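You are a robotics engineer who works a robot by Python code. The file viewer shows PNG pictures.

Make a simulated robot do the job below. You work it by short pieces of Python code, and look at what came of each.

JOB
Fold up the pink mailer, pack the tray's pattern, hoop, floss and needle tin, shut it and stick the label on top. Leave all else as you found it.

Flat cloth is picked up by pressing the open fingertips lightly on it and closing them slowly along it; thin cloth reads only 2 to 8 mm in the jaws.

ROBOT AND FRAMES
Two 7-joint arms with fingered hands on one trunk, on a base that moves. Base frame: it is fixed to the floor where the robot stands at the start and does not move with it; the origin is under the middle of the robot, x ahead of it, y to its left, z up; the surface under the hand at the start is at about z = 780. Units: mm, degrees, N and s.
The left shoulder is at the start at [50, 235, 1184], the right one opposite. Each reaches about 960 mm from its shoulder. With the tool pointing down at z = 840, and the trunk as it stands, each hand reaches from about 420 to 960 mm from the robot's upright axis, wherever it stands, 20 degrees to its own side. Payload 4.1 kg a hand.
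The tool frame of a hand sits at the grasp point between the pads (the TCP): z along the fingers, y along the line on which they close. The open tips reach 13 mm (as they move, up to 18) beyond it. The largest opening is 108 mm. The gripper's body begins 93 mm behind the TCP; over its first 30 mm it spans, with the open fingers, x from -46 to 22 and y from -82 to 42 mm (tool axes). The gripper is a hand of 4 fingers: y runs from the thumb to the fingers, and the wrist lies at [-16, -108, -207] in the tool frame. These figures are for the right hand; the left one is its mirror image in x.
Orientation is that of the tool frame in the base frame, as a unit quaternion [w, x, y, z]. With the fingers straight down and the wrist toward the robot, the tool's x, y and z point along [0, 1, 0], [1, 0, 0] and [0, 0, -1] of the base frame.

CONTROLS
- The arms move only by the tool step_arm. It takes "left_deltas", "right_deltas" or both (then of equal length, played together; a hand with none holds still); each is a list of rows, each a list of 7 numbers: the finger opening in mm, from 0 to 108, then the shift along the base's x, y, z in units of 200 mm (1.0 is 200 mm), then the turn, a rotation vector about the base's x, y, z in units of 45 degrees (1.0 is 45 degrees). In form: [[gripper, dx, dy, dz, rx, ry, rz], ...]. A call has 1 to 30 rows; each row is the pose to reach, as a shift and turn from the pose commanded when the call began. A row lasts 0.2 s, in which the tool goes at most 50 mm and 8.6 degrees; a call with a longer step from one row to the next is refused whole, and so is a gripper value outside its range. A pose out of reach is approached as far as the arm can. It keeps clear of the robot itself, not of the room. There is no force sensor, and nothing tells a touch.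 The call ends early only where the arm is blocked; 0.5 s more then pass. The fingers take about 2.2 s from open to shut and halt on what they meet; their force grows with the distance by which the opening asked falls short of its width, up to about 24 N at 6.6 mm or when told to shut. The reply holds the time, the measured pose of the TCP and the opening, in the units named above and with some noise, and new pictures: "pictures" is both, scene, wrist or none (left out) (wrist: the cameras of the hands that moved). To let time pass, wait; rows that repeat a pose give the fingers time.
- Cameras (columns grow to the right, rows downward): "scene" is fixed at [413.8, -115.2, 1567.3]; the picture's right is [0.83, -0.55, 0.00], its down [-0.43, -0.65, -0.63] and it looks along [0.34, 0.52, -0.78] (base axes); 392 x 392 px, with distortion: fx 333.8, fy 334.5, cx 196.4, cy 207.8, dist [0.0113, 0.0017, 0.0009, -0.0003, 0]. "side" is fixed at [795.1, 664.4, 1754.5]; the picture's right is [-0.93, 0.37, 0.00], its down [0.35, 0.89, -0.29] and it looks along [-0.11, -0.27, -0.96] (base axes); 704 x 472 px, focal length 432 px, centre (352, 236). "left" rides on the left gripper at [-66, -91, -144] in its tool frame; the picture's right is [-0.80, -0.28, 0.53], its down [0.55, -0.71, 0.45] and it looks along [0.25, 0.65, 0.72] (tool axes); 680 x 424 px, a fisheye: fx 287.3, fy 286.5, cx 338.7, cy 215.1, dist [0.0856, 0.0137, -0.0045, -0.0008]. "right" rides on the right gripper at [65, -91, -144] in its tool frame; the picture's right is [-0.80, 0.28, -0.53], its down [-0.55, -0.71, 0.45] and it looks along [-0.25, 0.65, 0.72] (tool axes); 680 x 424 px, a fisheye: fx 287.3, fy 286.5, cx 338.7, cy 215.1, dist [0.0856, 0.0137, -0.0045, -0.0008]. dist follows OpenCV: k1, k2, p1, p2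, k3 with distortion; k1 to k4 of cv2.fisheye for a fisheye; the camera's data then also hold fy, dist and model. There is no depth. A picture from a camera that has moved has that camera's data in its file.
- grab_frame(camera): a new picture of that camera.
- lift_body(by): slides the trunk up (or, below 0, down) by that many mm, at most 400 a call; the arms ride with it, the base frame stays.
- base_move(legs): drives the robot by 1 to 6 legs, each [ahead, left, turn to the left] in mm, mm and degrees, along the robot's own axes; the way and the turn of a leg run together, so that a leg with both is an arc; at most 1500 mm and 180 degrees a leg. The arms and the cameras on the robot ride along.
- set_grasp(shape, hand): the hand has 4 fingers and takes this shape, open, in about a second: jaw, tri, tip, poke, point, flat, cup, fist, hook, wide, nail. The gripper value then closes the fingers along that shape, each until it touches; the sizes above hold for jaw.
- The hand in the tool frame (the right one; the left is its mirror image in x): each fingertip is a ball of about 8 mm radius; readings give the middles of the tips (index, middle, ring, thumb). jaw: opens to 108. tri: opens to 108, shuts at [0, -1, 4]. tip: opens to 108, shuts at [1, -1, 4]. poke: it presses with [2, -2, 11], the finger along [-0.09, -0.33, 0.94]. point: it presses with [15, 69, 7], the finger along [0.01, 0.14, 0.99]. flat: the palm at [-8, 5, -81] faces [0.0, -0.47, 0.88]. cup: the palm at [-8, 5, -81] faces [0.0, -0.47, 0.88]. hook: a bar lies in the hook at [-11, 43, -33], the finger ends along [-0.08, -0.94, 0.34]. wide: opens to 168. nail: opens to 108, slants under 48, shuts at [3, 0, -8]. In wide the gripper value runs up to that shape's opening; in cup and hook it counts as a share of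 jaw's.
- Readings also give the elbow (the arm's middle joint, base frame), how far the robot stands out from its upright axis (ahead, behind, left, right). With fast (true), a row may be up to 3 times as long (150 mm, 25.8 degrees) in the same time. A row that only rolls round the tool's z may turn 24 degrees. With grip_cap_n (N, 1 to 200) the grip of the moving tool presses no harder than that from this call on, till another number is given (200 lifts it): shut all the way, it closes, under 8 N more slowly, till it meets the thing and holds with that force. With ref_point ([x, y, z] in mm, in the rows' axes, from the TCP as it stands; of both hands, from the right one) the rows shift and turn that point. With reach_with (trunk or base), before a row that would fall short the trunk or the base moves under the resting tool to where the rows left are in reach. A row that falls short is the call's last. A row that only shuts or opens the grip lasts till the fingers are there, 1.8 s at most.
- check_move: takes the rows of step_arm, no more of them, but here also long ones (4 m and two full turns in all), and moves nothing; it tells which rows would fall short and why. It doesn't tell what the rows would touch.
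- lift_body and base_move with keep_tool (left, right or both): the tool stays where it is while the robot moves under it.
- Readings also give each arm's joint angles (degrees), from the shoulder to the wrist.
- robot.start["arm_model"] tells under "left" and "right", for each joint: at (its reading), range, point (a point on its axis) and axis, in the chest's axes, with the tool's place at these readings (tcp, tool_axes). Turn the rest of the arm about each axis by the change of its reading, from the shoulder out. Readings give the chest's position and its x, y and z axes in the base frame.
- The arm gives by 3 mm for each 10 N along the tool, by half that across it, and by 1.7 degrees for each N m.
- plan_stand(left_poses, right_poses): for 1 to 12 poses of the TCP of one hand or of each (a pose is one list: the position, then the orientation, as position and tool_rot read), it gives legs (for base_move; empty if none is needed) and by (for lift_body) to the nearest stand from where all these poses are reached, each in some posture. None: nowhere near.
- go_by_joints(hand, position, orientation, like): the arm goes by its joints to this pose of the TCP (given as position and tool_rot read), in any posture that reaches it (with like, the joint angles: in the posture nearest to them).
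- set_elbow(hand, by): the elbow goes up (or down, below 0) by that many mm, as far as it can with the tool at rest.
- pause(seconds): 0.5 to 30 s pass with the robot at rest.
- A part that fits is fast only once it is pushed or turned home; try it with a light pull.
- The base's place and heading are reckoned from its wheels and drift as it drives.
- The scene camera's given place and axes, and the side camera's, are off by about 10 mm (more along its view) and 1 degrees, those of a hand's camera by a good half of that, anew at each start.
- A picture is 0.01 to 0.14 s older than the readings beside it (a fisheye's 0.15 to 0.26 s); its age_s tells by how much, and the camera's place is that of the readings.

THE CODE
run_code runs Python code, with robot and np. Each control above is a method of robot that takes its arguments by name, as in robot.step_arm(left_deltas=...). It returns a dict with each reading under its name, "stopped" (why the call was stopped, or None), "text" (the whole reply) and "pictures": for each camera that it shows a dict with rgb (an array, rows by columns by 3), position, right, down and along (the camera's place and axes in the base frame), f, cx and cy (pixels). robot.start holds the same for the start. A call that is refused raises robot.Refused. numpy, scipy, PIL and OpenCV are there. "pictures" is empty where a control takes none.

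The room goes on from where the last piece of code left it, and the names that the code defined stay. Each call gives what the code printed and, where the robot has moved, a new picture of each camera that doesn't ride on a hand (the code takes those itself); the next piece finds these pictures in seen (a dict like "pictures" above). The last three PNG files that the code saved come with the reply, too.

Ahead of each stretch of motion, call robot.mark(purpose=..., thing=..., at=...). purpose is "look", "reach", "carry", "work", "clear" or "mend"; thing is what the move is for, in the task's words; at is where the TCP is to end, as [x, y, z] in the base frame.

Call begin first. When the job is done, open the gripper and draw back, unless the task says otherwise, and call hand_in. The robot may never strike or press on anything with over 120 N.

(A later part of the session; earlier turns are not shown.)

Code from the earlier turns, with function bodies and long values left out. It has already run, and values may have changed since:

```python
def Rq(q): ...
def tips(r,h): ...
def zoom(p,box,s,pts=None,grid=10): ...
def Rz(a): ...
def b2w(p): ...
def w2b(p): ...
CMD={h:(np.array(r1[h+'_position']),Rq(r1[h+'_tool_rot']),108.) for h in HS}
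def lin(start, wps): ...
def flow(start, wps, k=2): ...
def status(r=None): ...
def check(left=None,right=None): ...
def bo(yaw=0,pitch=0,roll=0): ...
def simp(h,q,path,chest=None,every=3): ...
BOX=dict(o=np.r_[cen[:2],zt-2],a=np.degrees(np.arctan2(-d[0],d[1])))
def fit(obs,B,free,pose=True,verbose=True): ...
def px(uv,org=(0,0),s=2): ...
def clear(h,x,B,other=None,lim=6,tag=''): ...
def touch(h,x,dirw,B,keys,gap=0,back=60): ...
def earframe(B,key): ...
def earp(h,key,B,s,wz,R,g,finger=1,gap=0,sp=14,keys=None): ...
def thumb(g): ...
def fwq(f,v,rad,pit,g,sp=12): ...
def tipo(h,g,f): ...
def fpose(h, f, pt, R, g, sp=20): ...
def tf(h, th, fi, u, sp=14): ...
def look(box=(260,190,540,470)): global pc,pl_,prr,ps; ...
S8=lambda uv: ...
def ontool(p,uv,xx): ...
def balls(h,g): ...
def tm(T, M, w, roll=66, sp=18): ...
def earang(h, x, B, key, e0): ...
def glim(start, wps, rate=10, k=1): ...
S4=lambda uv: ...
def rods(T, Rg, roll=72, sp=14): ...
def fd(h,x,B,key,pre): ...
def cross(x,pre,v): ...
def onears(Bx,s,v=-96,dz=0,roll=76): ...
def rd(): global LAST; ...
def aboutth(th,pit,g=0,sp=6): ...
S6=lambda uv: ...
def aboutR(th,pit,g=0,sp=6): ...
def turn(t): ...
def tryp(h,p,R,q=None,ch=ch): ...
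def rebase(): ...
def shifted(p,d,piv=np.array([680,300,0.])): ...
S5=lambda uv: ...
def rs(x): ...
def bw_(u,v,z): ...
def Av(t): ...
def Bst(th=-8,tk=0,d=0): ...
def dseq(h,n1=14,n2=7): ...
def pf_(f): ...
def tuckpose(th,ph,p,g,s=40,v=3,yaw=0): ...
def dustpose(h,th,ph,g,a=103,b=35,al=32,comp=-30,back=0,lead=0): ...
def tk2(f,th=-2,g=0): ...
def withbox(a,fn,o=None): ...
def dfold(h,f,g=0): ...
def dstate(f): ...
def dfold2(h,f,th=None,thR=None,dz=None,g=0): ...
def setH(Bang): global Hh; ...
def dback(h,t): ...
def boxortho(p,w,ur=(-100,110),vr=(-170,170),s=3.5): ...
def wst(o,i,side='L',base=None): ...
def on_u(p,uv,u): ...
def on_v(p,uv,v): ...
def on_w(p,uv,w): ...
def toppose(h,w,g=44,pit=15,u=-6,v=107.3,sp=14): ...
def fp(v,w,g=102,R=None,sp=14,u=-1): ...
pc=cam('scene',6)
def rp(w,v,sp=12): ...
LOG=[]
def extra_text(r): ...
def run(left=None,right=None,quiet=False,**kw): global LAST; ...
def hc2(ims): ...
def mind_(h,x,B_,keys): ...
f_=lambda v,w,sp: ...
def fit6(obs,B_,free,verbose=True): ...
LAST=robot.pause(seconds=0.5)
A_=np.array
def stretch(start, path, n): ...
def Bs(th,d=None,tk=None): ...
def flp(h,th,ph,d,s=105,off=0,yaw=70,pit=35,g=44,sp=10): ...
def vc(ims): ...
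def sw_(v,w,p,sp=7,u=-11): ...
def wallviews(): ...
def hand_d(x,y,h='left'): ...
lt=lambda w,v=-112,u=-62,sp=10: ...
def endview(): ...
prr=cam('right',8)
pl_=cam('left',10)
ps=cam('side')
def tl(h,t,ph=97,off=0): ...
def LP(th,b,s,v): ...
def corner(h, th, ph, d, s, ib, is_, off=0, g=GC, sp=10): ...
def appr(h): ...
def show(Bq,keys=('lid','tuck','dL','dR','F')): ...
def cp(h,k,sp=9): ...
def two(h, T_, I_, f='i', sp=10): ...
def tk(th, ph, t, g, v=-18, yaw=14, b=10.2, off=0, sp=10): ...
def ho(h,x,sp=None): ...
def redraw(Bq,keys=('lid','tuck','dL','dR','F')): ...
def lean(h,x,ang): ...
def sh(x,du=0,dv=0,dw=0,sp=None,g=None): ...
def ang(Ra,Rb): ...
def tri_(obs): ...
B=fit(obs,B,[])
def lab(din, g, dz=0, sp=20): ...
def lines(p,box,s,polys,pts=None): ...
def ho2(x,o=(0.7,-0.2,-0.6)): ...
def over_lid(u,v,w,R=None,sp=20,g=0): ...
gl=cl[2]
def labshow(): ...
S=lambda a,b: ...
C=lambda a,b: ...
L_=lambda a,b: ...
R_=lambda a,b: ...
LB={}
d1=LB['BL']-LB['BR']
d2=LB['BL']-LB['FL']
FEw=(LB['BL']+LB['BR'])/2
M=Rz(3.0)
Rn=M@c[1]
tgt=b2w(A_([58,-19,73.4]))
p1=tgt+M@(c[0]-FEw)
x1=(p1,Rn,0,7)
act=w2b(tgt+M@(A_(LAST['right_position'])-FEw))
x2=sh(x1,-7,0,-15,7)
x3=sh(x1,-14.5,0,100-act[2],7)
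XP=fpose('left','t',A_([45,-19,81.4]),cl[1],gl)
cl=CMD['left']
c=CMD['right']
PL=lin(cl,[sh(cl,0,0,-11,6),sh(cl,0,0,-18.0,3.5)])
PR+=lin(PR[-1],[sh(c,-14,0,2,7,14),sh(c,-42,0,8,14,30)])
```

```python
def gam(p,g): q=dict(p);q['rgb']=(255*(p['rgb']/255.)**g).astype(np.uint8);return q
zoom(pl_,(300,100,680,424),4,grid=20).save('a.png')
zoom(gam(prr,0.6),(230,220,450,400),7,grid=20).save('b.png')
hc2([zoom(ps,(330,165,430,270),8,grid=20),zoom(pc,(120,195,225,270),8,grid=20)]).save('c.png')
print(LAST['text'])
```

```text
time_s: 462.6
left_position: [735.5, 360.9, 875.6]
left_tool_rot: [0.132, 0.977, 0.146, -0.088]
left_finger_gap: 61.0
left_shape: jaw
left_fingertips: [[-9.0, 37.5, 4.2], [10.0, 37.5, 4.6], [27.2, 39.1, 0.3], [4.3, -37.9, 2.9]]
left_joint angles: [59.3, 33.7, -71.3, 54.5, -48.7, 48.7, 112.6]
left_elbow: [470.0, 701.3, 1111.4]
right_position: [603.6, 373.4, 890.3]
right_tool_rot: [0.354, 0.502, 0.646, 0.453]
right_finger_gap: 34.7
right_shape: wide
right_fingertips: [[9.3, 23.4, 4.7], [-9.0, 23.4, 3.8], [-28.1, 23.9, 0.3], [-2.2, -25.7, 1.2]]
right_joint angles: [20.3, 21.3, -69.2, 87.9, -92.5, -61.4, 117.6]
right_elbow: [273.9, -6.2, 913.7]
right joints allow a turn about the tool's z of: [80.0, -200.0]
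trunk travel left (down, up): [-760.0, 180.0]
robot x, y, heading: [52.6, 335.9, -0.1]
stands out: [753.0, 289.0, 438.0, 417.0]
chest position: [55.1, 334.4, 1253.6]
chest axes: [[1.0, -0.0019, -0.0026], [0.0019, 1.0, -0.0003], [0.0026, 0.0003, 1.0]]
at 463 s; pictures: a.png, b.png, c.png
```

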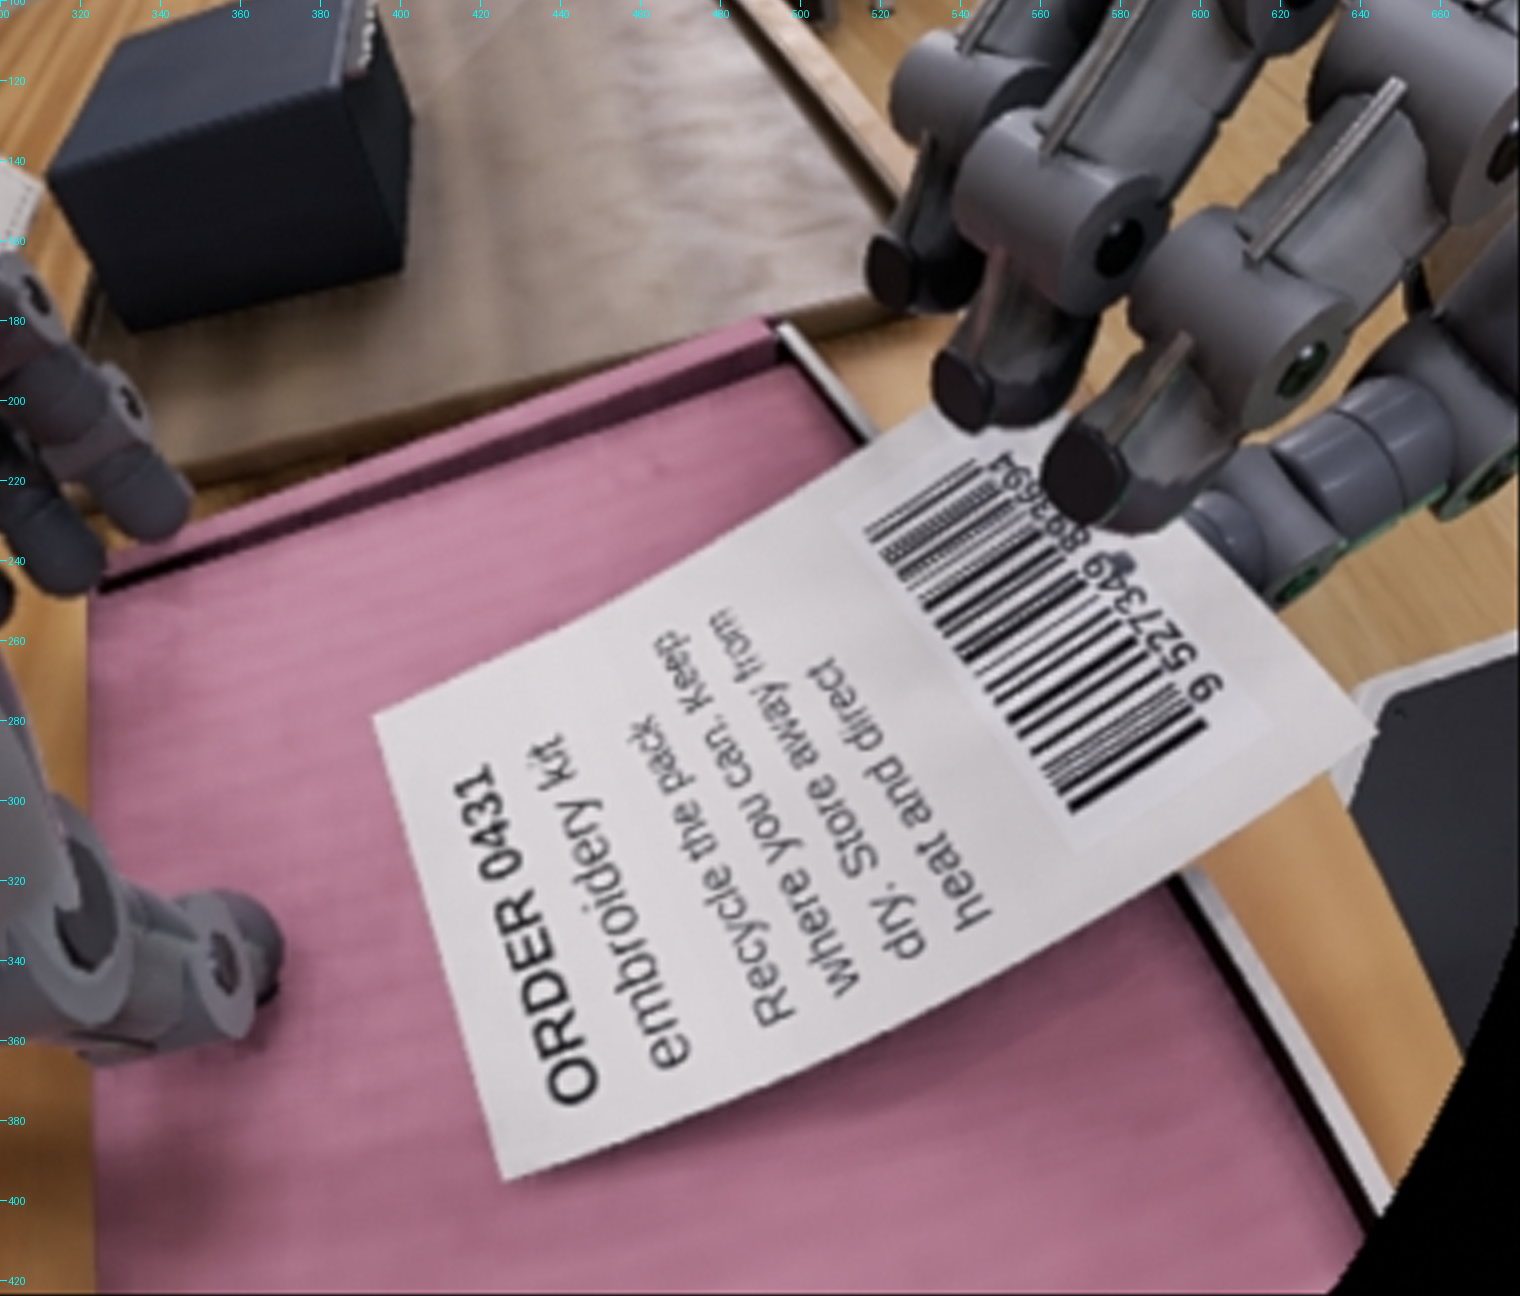

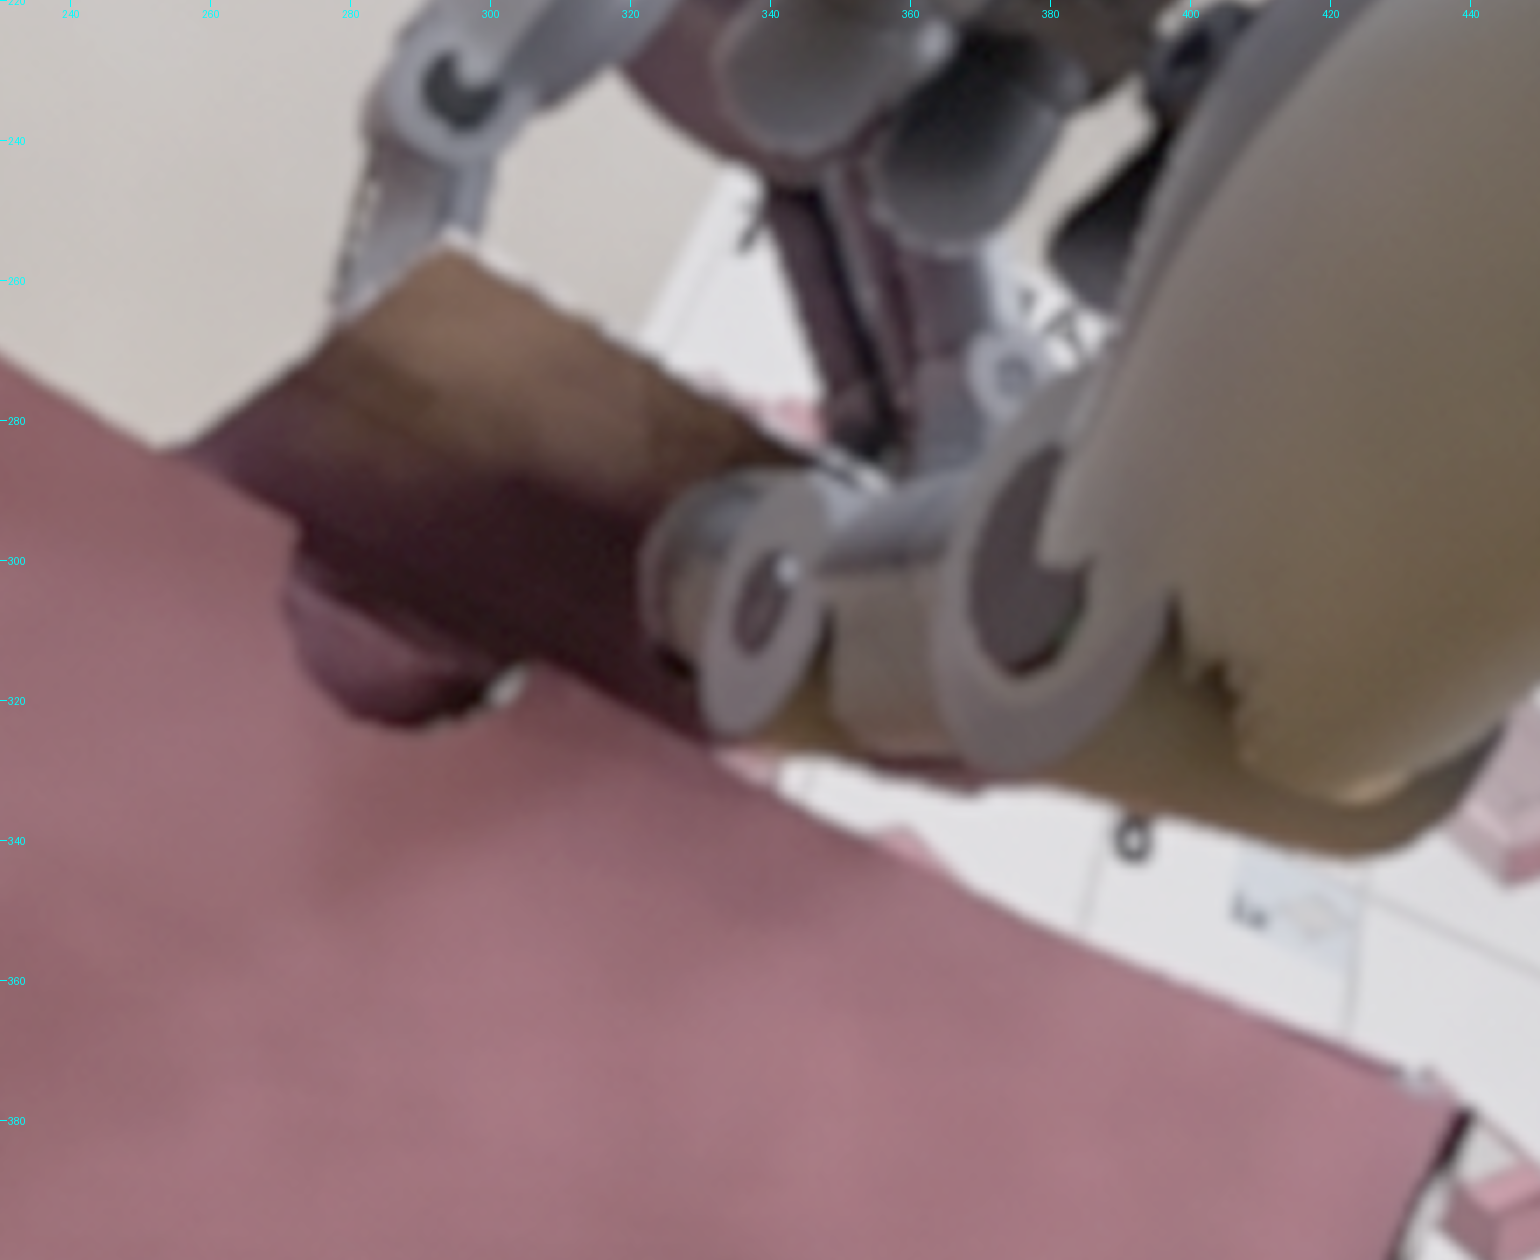

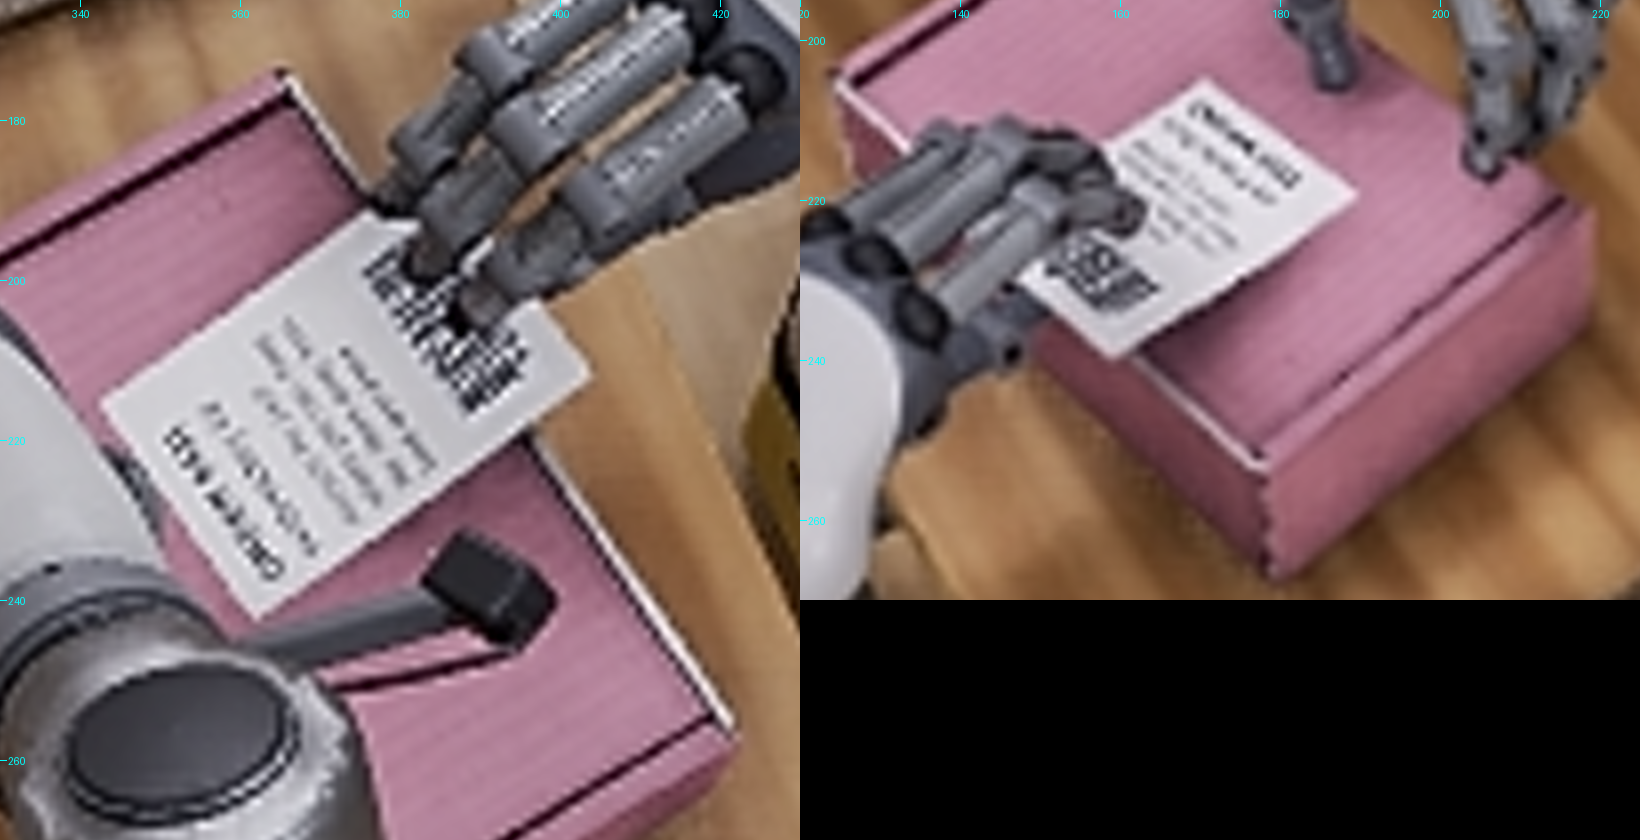

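```python
print([t.split('\n')[0] for t in LOG[-4:]])
S=lambda a,b:(ps,px((a,b),(330,165),8));C=lambda a,b:(pc,px((a-800,b),(120,195),8));L_=lambda a,b:(pl_,px((a,b),(300,100),4));R_=lambda a,b:(prr,px((a,b),(230,220),7))
obs=[S(287,83)[:1]+(('F',1),S(287,83)[1]),(ps,('F',2),S(733,727)[1]),(pc,('F',1),C(1266,468)[1]),(pc,('F',0),C(1270,575)[1]),(pl_,('F',1),L_(783,327)[1]),(pl_,('lid',1),L_(792,362)[1]),(pl_,('lid',0),L_(95,597)[1]),(prr,('F',1),R_(1470,1112)[1]),(pc,('F',2),C(838,82)[1])]
o_old=BOX['o'].copy();B=fit(obs,B,['lid']);print(BOX['o']-o_old)
LB={}
for nm_,o in dict(FL=[S(593,377),L_(1380,733),R_(450,235)],FR=[C(1115,359)],BL=[S(258,620),C(1204,75),L_(503,1183)],BR=[S(99,401),C(1359,193),L_(372,715)]).items():
    if len(o)<2: continue
    X,r_=tri_(o);LB[nm_]=X;print(nm_,np.round(w2b(X),1),np.round(r_,1))
print(np.round(w2b(tips(LAST,'right')),1),np.round(w2b(tips(LAST,'left')),1))
```

```text
['time_s: 455.4', 'time_s: 458.5', 'time_s: 459.8', 'time_s: 462.6']
{'o': array([676.2, 404.1, 781.6]), 'a': np.float64(9.52894816208373)} {'F': 91.4, 'B': 90.0, 'eFL': 90.0, 'eFR': 85.8, 'eBL': 90.0, 'lid': 91.1, 'oL': 90.0, 'iL': 180.0, 'eBR': 84.2, 'oR': 90.0, 'iR': 180.0, 'tuck': 88.0, 'dL': 89.0, 'dR': 89.0} 
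res [-0.3 -3.  -1.9 -0.5 -3.9  1.3 -2.3  4.3 -1.8 -0.6 -1.6  0.1 -0.4  0.8 -3.8 -3.9 -2.  -1.1]
[-4.8 -1.7  0. ]
FL [-91.9  14.9  93.4] [ 0.9 -1.4 -1.1  1.  -0.1 -0.8]
BL [20.8 21.2 73.9] [-0.8 -0.4 -1.4  0.4 -0.7  0.3]
BR [ 24.8 -55.4  73.3] [-0.2 -0.3 -1.   0.5 -1.   0.2]
[[-65.1  -7.9 129.1]
 [-64.4 -26.2 129.5]
 [-66.  -45.5 131.2]
 [-84.  -21.1  84.1]] [[ 47.5 -90.4 100.6]
 [ 66.  -88.6  96.2]
 [ 83.7 -87.3  97.1]
 [ 49.3 -16.3  81.5]]
at 463 s; pictures: none, as the robot has not moved
```

```python
for nm_,uv,v in[('lid front',(792,362),-104.5),('wall front',(778,336),-107),('lid mid',(450,470),-104.5),('wall mid',(450,447),-107),('lid back',(100,596),-104.5),('wall back',(100,580),-107)]:
    print(nm_,np.round(on_v(pl_,L_(*uv)[1],v),1))
```

```text
lid front [ -71.6 -104.5   68.8]
wall front [ -70.3 -107.    74.1]
lid mid [  -1.8 -104.5   73.4]
wall mid [  -3.3 -107.    76.7]
lid back [  72.1 -104.5   72.9]
wall back [  71.2 -107.    74.7]
at 463 s; pictures: none, as the robot has not moved
```

```python
B['lid']=91.5
cl=CMD['left'];c=CMD['right']
PL=lin(cl,[sh(cl,-4,-2,20,8)])
PR=flow(c,[sh(c,6,0.5,5,5),sh(c,36,3.5,7,7)],1)
PR=[c[:3]]+PR
clear('right',PR[-1],B,PL[-1],lim=10)
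robot.mark(purpose="mend",thing="label",at=np.round(PR[-1][0]).tolist())
run(PL,PR)
TG=b2w(A_([[-56,19,71.5],[-56,-57,71.5],[58,-57,73.4],[58,19,73.4]]))
def labshow():
    T_=list(tips(LAST,'right'))+list(tips(LAST,'left'))
    hc2([lines(ps,(290,160,430,300),6,[TG],T_),lines(pc,(110,150,240,280),6.4,[TG],T_)]).save('a.png')
    hc2([lines(pl_,(310,150,680,424),3,[TG]),lines(gam(prr,0.7),(200,160,440,400),3.4,[TG])]).save('b.png')
    print(np.round(w2b(tips(LAST,'left')),1).tolist(),np.round(w2b(tips(LAST,'right')),1).tolist())
look();labshow()
```

```text
F:t2 2; lid:t2 6; tuck:t2 6
left pos [733.2 358.5 891. ] box [ 48.7 -54.4 109.4] err [-0.1 -0.4  2.5] rot [ 0.1 -0.2 -0.2] gap 61.0 q [60, 35, -71, 58, -49, 48, 115]
right pos [637.5 381.8 896.4] box [-41.8 -15.5 114.8] err [-3.  -0.3  1. ] rot [-0.2 -0.2  0.1] gap 30.6 q [23, 20, -67, 85, -91, -59, 118]
[[44.7, -92.3, 116.3], [63.1, -90.6, 112.0], [80.8, -89.4, 112.8], [46.4, -17.1, 96.1]] [[-30.3, -5.2, 135.2], [-29.6, -23.5, 135.6], [-31.1, -42.8, 137.3], [-47.4, -16.8, 92.5]]
at 465 s; pictures: scene, side, a.png, b.png
```

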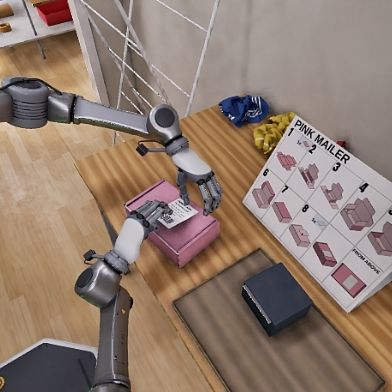

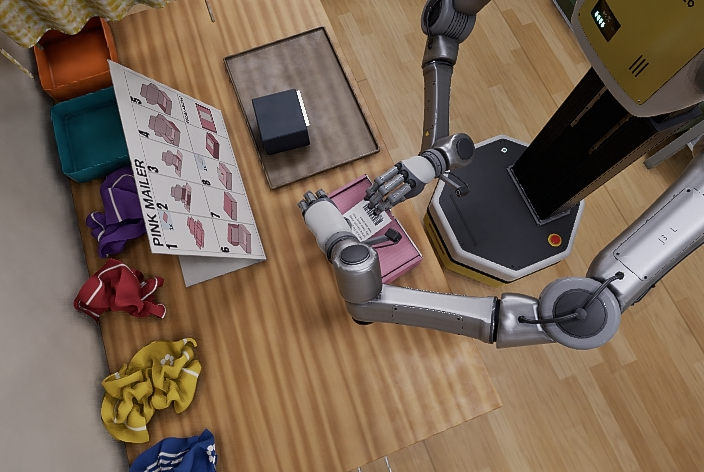

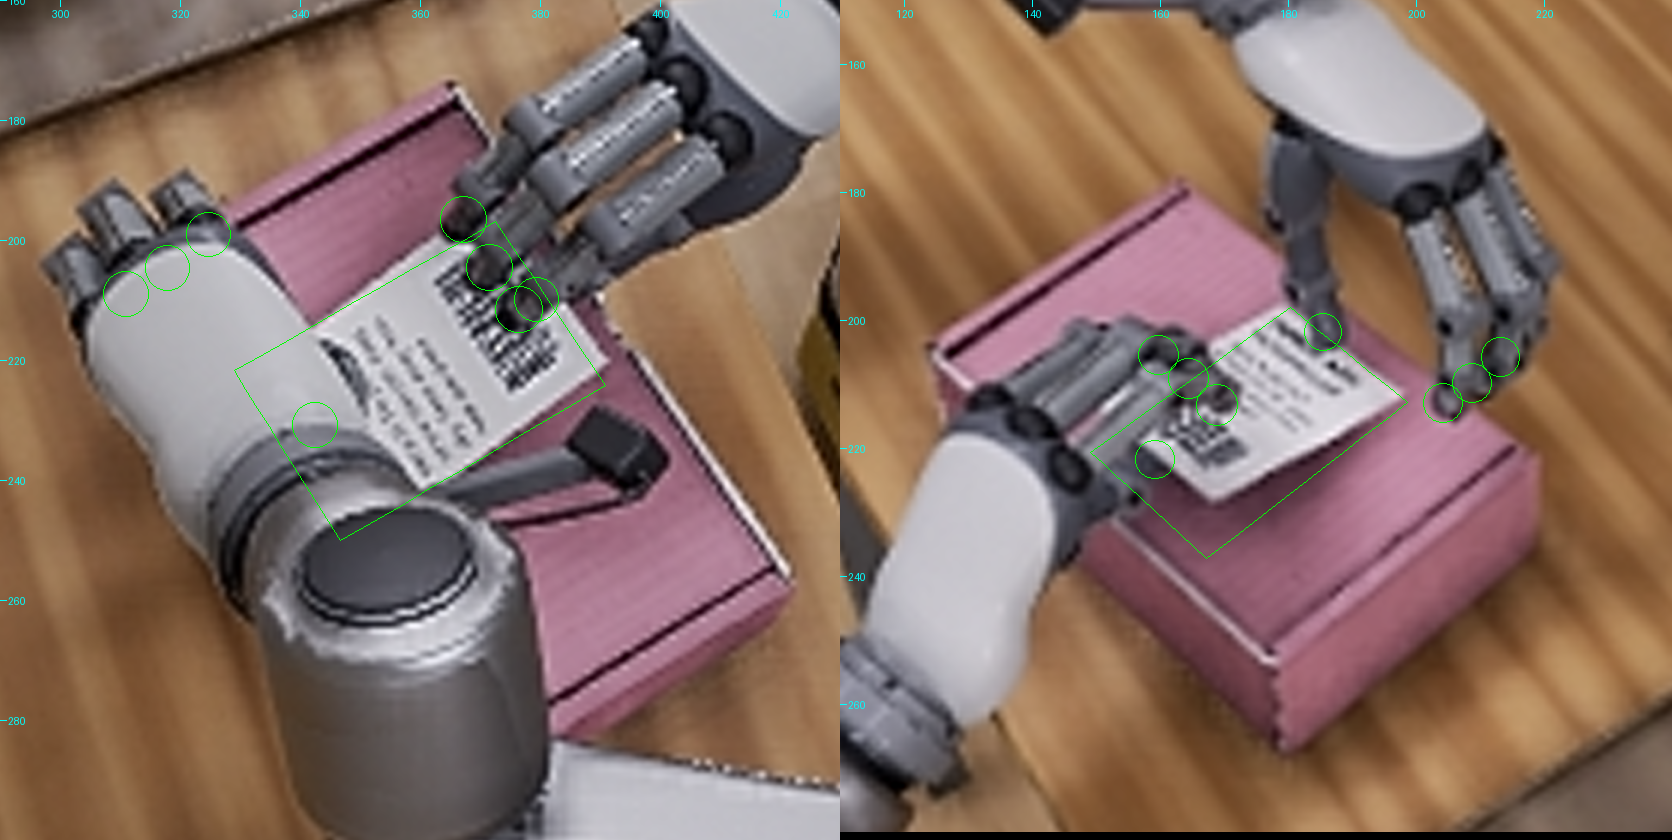

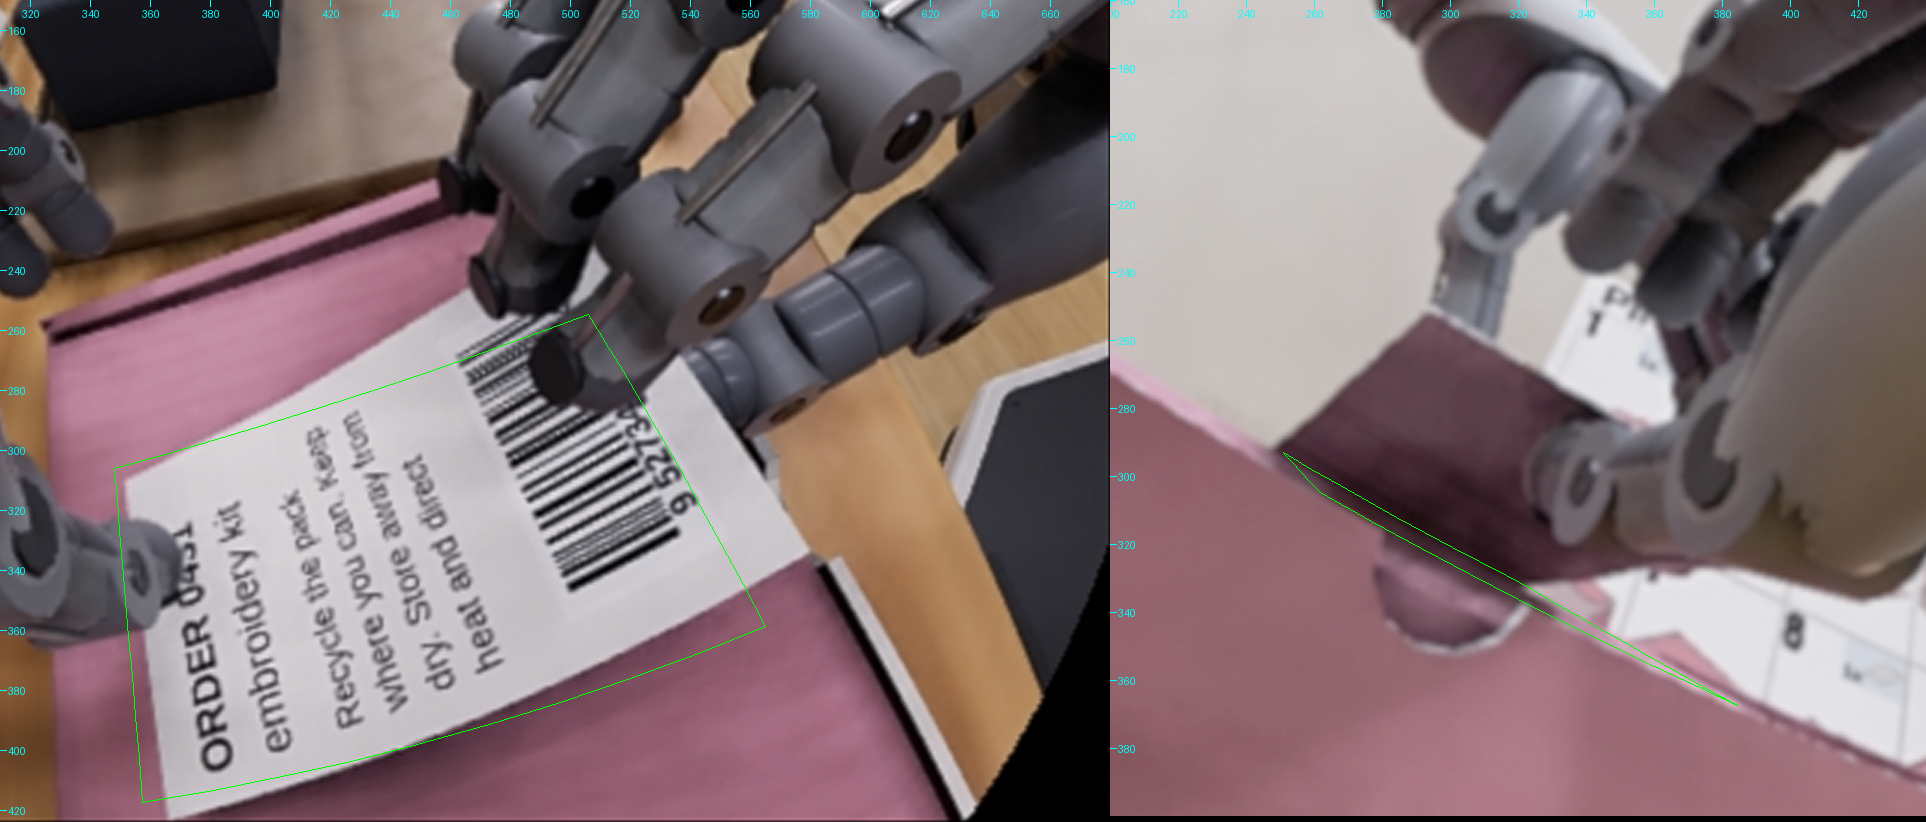

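```python
look();status()
S=lambda a,b:(ps,px((a,b),(290,160),6));C=lambda a,b:(pc,px((a-840,b),(110,150),6.4));L_=lambda a,b:(pl_,px((a,b),(310,150),3));R_=lambda a,b:(prr,px((a-1110,b),(200,160),3.4))
for nm_,o in dict(FL=[S(610,361),L_(812,552),R_(1431,311)],BL=[C(1283,305),L_(168,820)],BR=[C(1398,392),L_(125,480)]).items():
    X,r_=tri_(o);print(nm_,np.round(w2b(X),1),np.round(r_,1))
print('BL on lid',np.round(on_w(pl_,L_(168,820)[1],73.3),1),'BR on lid',np.round(on_w(pl_,L_(125,480)[1],73.3),1))
labshow()
```

```text
left pos [733.2 358.5 891. ] box [ 48.7 -54.4 109.4] err [-0.1 -0.4  2.5] rot [ 0.1 -0.2 -0.2] gap 61.0 q [60, 35, -71, 58, -49, 48, 115]
right pos [637.5 381.8 896.4] box [-41.8 -15.5 114.8] err [-3.  -0.3  1. ] rot [-0.2 -0.2  0.1] gap 30.6 q [23, 20, -67, 85, -91, -59, 118]
FL [-56.2  19.  102.6] [ 0.9 -0.9 -1.   0.2 -0.5 -0.3]
BL [54.9 22.5 73.2] [-1.4  1.  -1.5 -0.2]
BR [ 56.  -51.7  76.3] [-1.   0.9 -1.3 -0.1]
BL on lid [53.5 22.9 73.3] BR on lid [ 55.7 -53.1  73.3]
[[44.7, -92.3, 116.3], [63.1, -90.6, 112.0], [80.8, -89.4, 112.8], [46.4, -17.1, 96.1]] [[-30.3, -5.2, 135.2], [-29.6, -23.5, 135.6], [-31.1, -42.8, 137.3], [-47.4, -16.8, 92.5]]
at 465 s; pictures: a.png, b.png
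```

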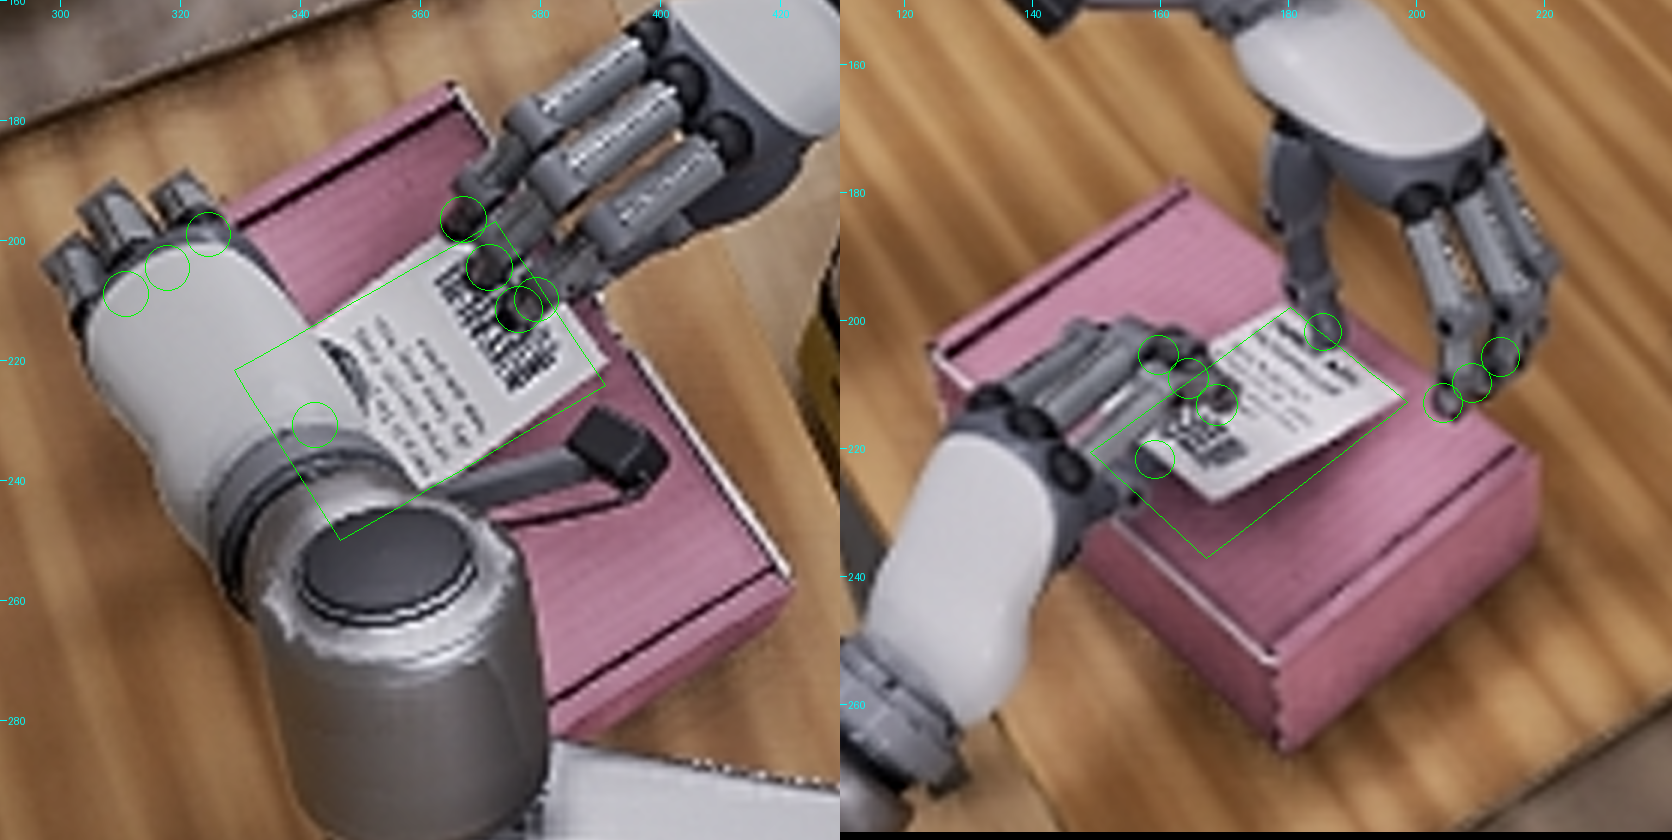

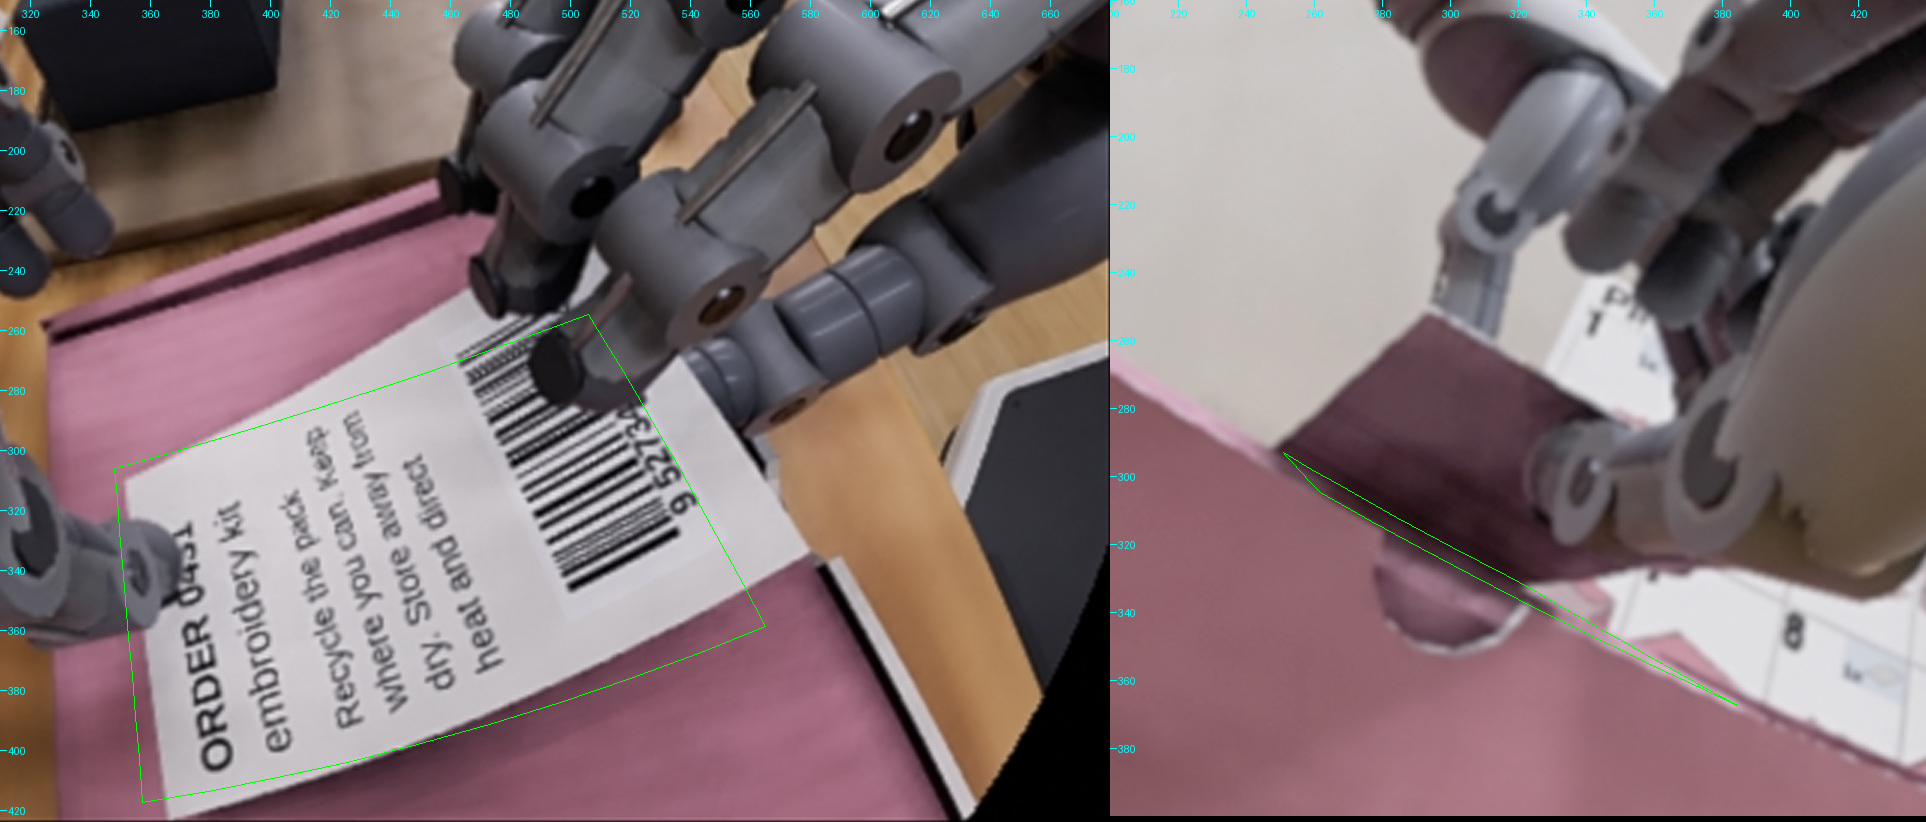

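```python
cl=CMD['left'];c=CMD['right']
PL=flow(cl,[sh(cl,-8,0,-9,6),sh(cl,-9,0,-18,3.5)],1)
xr=sh(c,4,-1.5,0,3)
PR=lin(c,[xr])
robot.mark(purpose="work",thing="label",at=np.round(PL[-1][0]).tolist())
run(PL,PR)
look();print('BR on lid',);pA=pl_
robot.mark(purpose="clear",thing="label",at=np.round(sh(xr,-10,0,0,4)[0]).tolist())
run(None,lin(CMD['right'],[sh(xr,-10,0,0,4)]))
look()
hc2([lines(pA,(310,150,680,424),2.6,[TG]),lines(pl_,(310,150,680,424),2.6,[TG])]).save('c.png')
print(np.round(w2b(tips(LAST,'left')),1).tolist(),np.round(w2b(tips(LAST,'right')),1).tolist())
hc2([lines(ps,(290,160,430,300),6,[TG]),lines(pc,(110,150,240,280),6.4,[TG])]).save('a.png')
```

```text
left pos [724.4 356.7 876.7] box [ 39.7 -54.7  95.1] err [-0.1 -0.7  6.2] rot [ 0.2 -0.3 -0.2] gap 60.4 q [59, 35, -72, 58, -50, 47, 114]
right pos [643.2 381.5 896.9] box [-36.2 -16.8 115.3] err [-1.5  0.2  1.5] rot [-0.2 -0.2  0.1] gap 30.0 q [24, 20, -67, 84, -91, -59, 119]
BR on lid
left pos [724.7 355.5 876.6] box [ 39.8 -55.9  95. ] err [ 0.2 -1.9  6.1] rot [ 0.3 -0.2  0. ] gap 59.7 q [59, 35, -72, 59, -50, 47, 115]
right pos [634.  380.2 895.9] box [-45.5 -16.5 114.3] err [-0.8  0.6  0.5] rot [-0.2 -0.2 -0.1] gap 29.5 q [23, 20, -68, 85, -91, -60, 118]
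[[36.0, -93.9, 101.8], [54.4, -92.1, 97.4], [72.1, -90.8, 98.2], [37.4, -20.3, 83.7]] [[-34.0, -6.2, 134.7], [-33.3, -24.5, 135.1], [-34.9, -43.8, 136.8], [-50.7, -18.5, 90.2]]
at 467 s; pictures: scene, side, c.png, a.png
```

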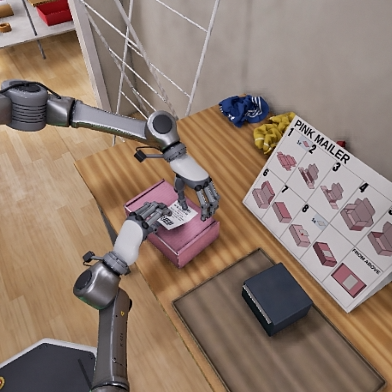

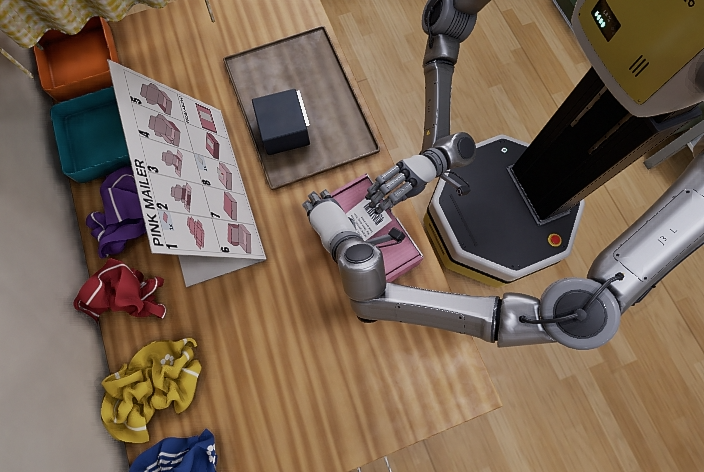

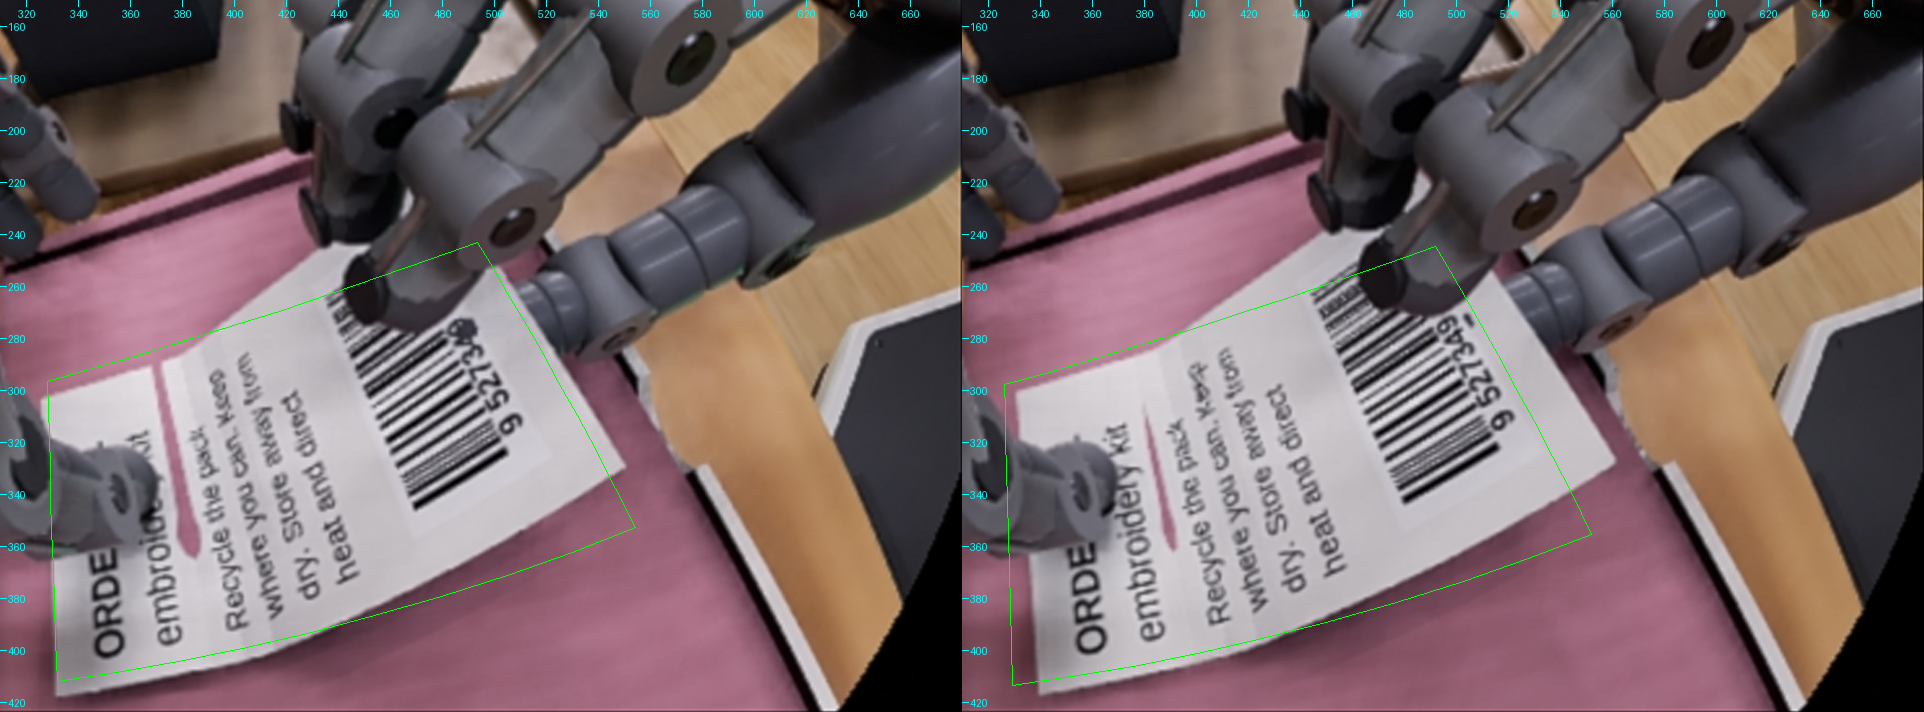

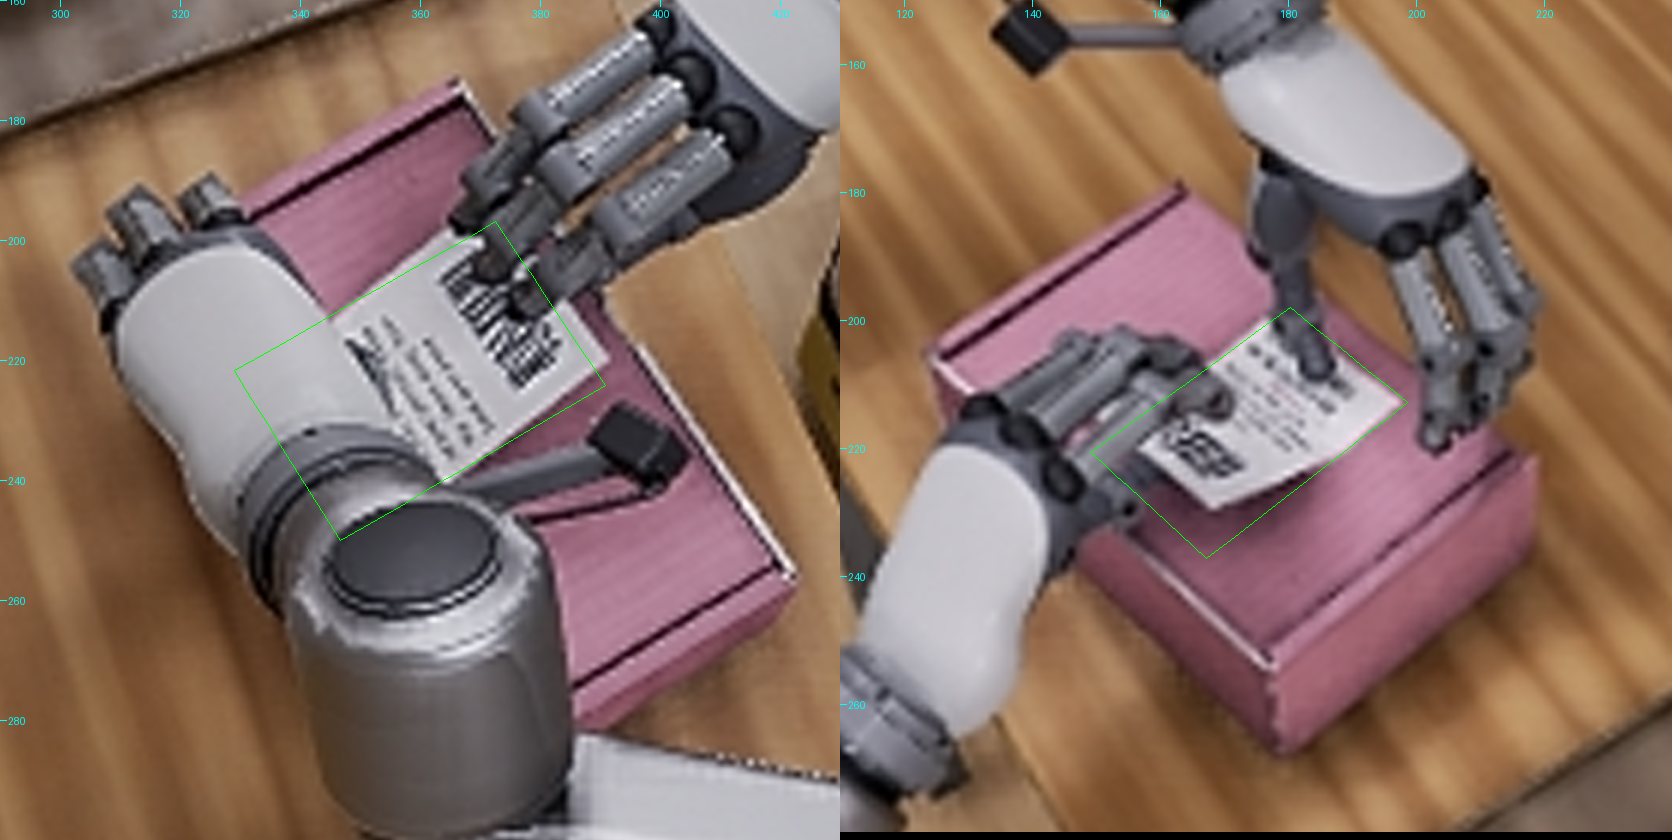

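```python
c=CMD['right'];g=c[2]
T0=w2b(c[0]+c[1]@tipo('right',g,'t'));print(T0)
yw=np.degrees(np.arctan2(c[1][1,2],c[1][0,2]))-BOX['a'];print('yaw',yw)
W=[fpose('right','t',T0+[-3,0,-1],bo(yw,46),g,3),fpose('right','t',T0+[-12,0,-2],bo(yw,22),g,3)]
PR=flow(c,W,1)
for i,x in enumerate(PR): print(hand_d(CMD['left'],x),np.round(w2b(x[0]+x[1]@tipo('right',g,'t'))),np.round(w2b(x[0]+x[1]@tipo('right',g,'m'))),end=' ');clear('right',x,B,lim=8)
check(None,PR);q=simp('right',np.array(LAST['right_joint angles']),PR)
```

```text
[-49.9 -19.1  90.7]
yaw 4.660568254862616
('t1', 'itip', 53) [-51. -19.  90.] [-28. -26. 130.]  F:t2 5
('t1', 'itip', 49) [-52. -19.  90.] [-24. -25. 126.]  
('t1', 'itip', 45) [-54. -19.  89.] [-20. -25. 122.]  
('t1', 'itip', 43) [-56. -19.  89.] [-19. -25. 117.]  
('t1', 'itip', 42) [-59. -19.  89.] [-18. -24. 111.]  
('t0', 'm1', 38) [-62. -19.  89.] [-18. -24. 105.]  
6 rows: every row is in reach
right fingertips at the last pose, as now bent (base frame): [[656.0, 396.0, 889.0], [661.0, 379.0, 889.0], [665.0, 360.0, 893.0], [616.0, 375.0, 872.0]]
0 [21, 19, -65, 90, -81, -54, 108] e0.000 mg 42 elbow [280.4   3.7 912.1]
3 [20, 15, -60, 103, -41, -58, 70] e0.000 mg 38 elbow [278.1  30.7 905.1]
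5 [26, 13, -57, 107, -19, -72, 57] e0.000 mg 36 elbow [312.1  48.2 918.5]
at 467 s; pictures: scene, side
```

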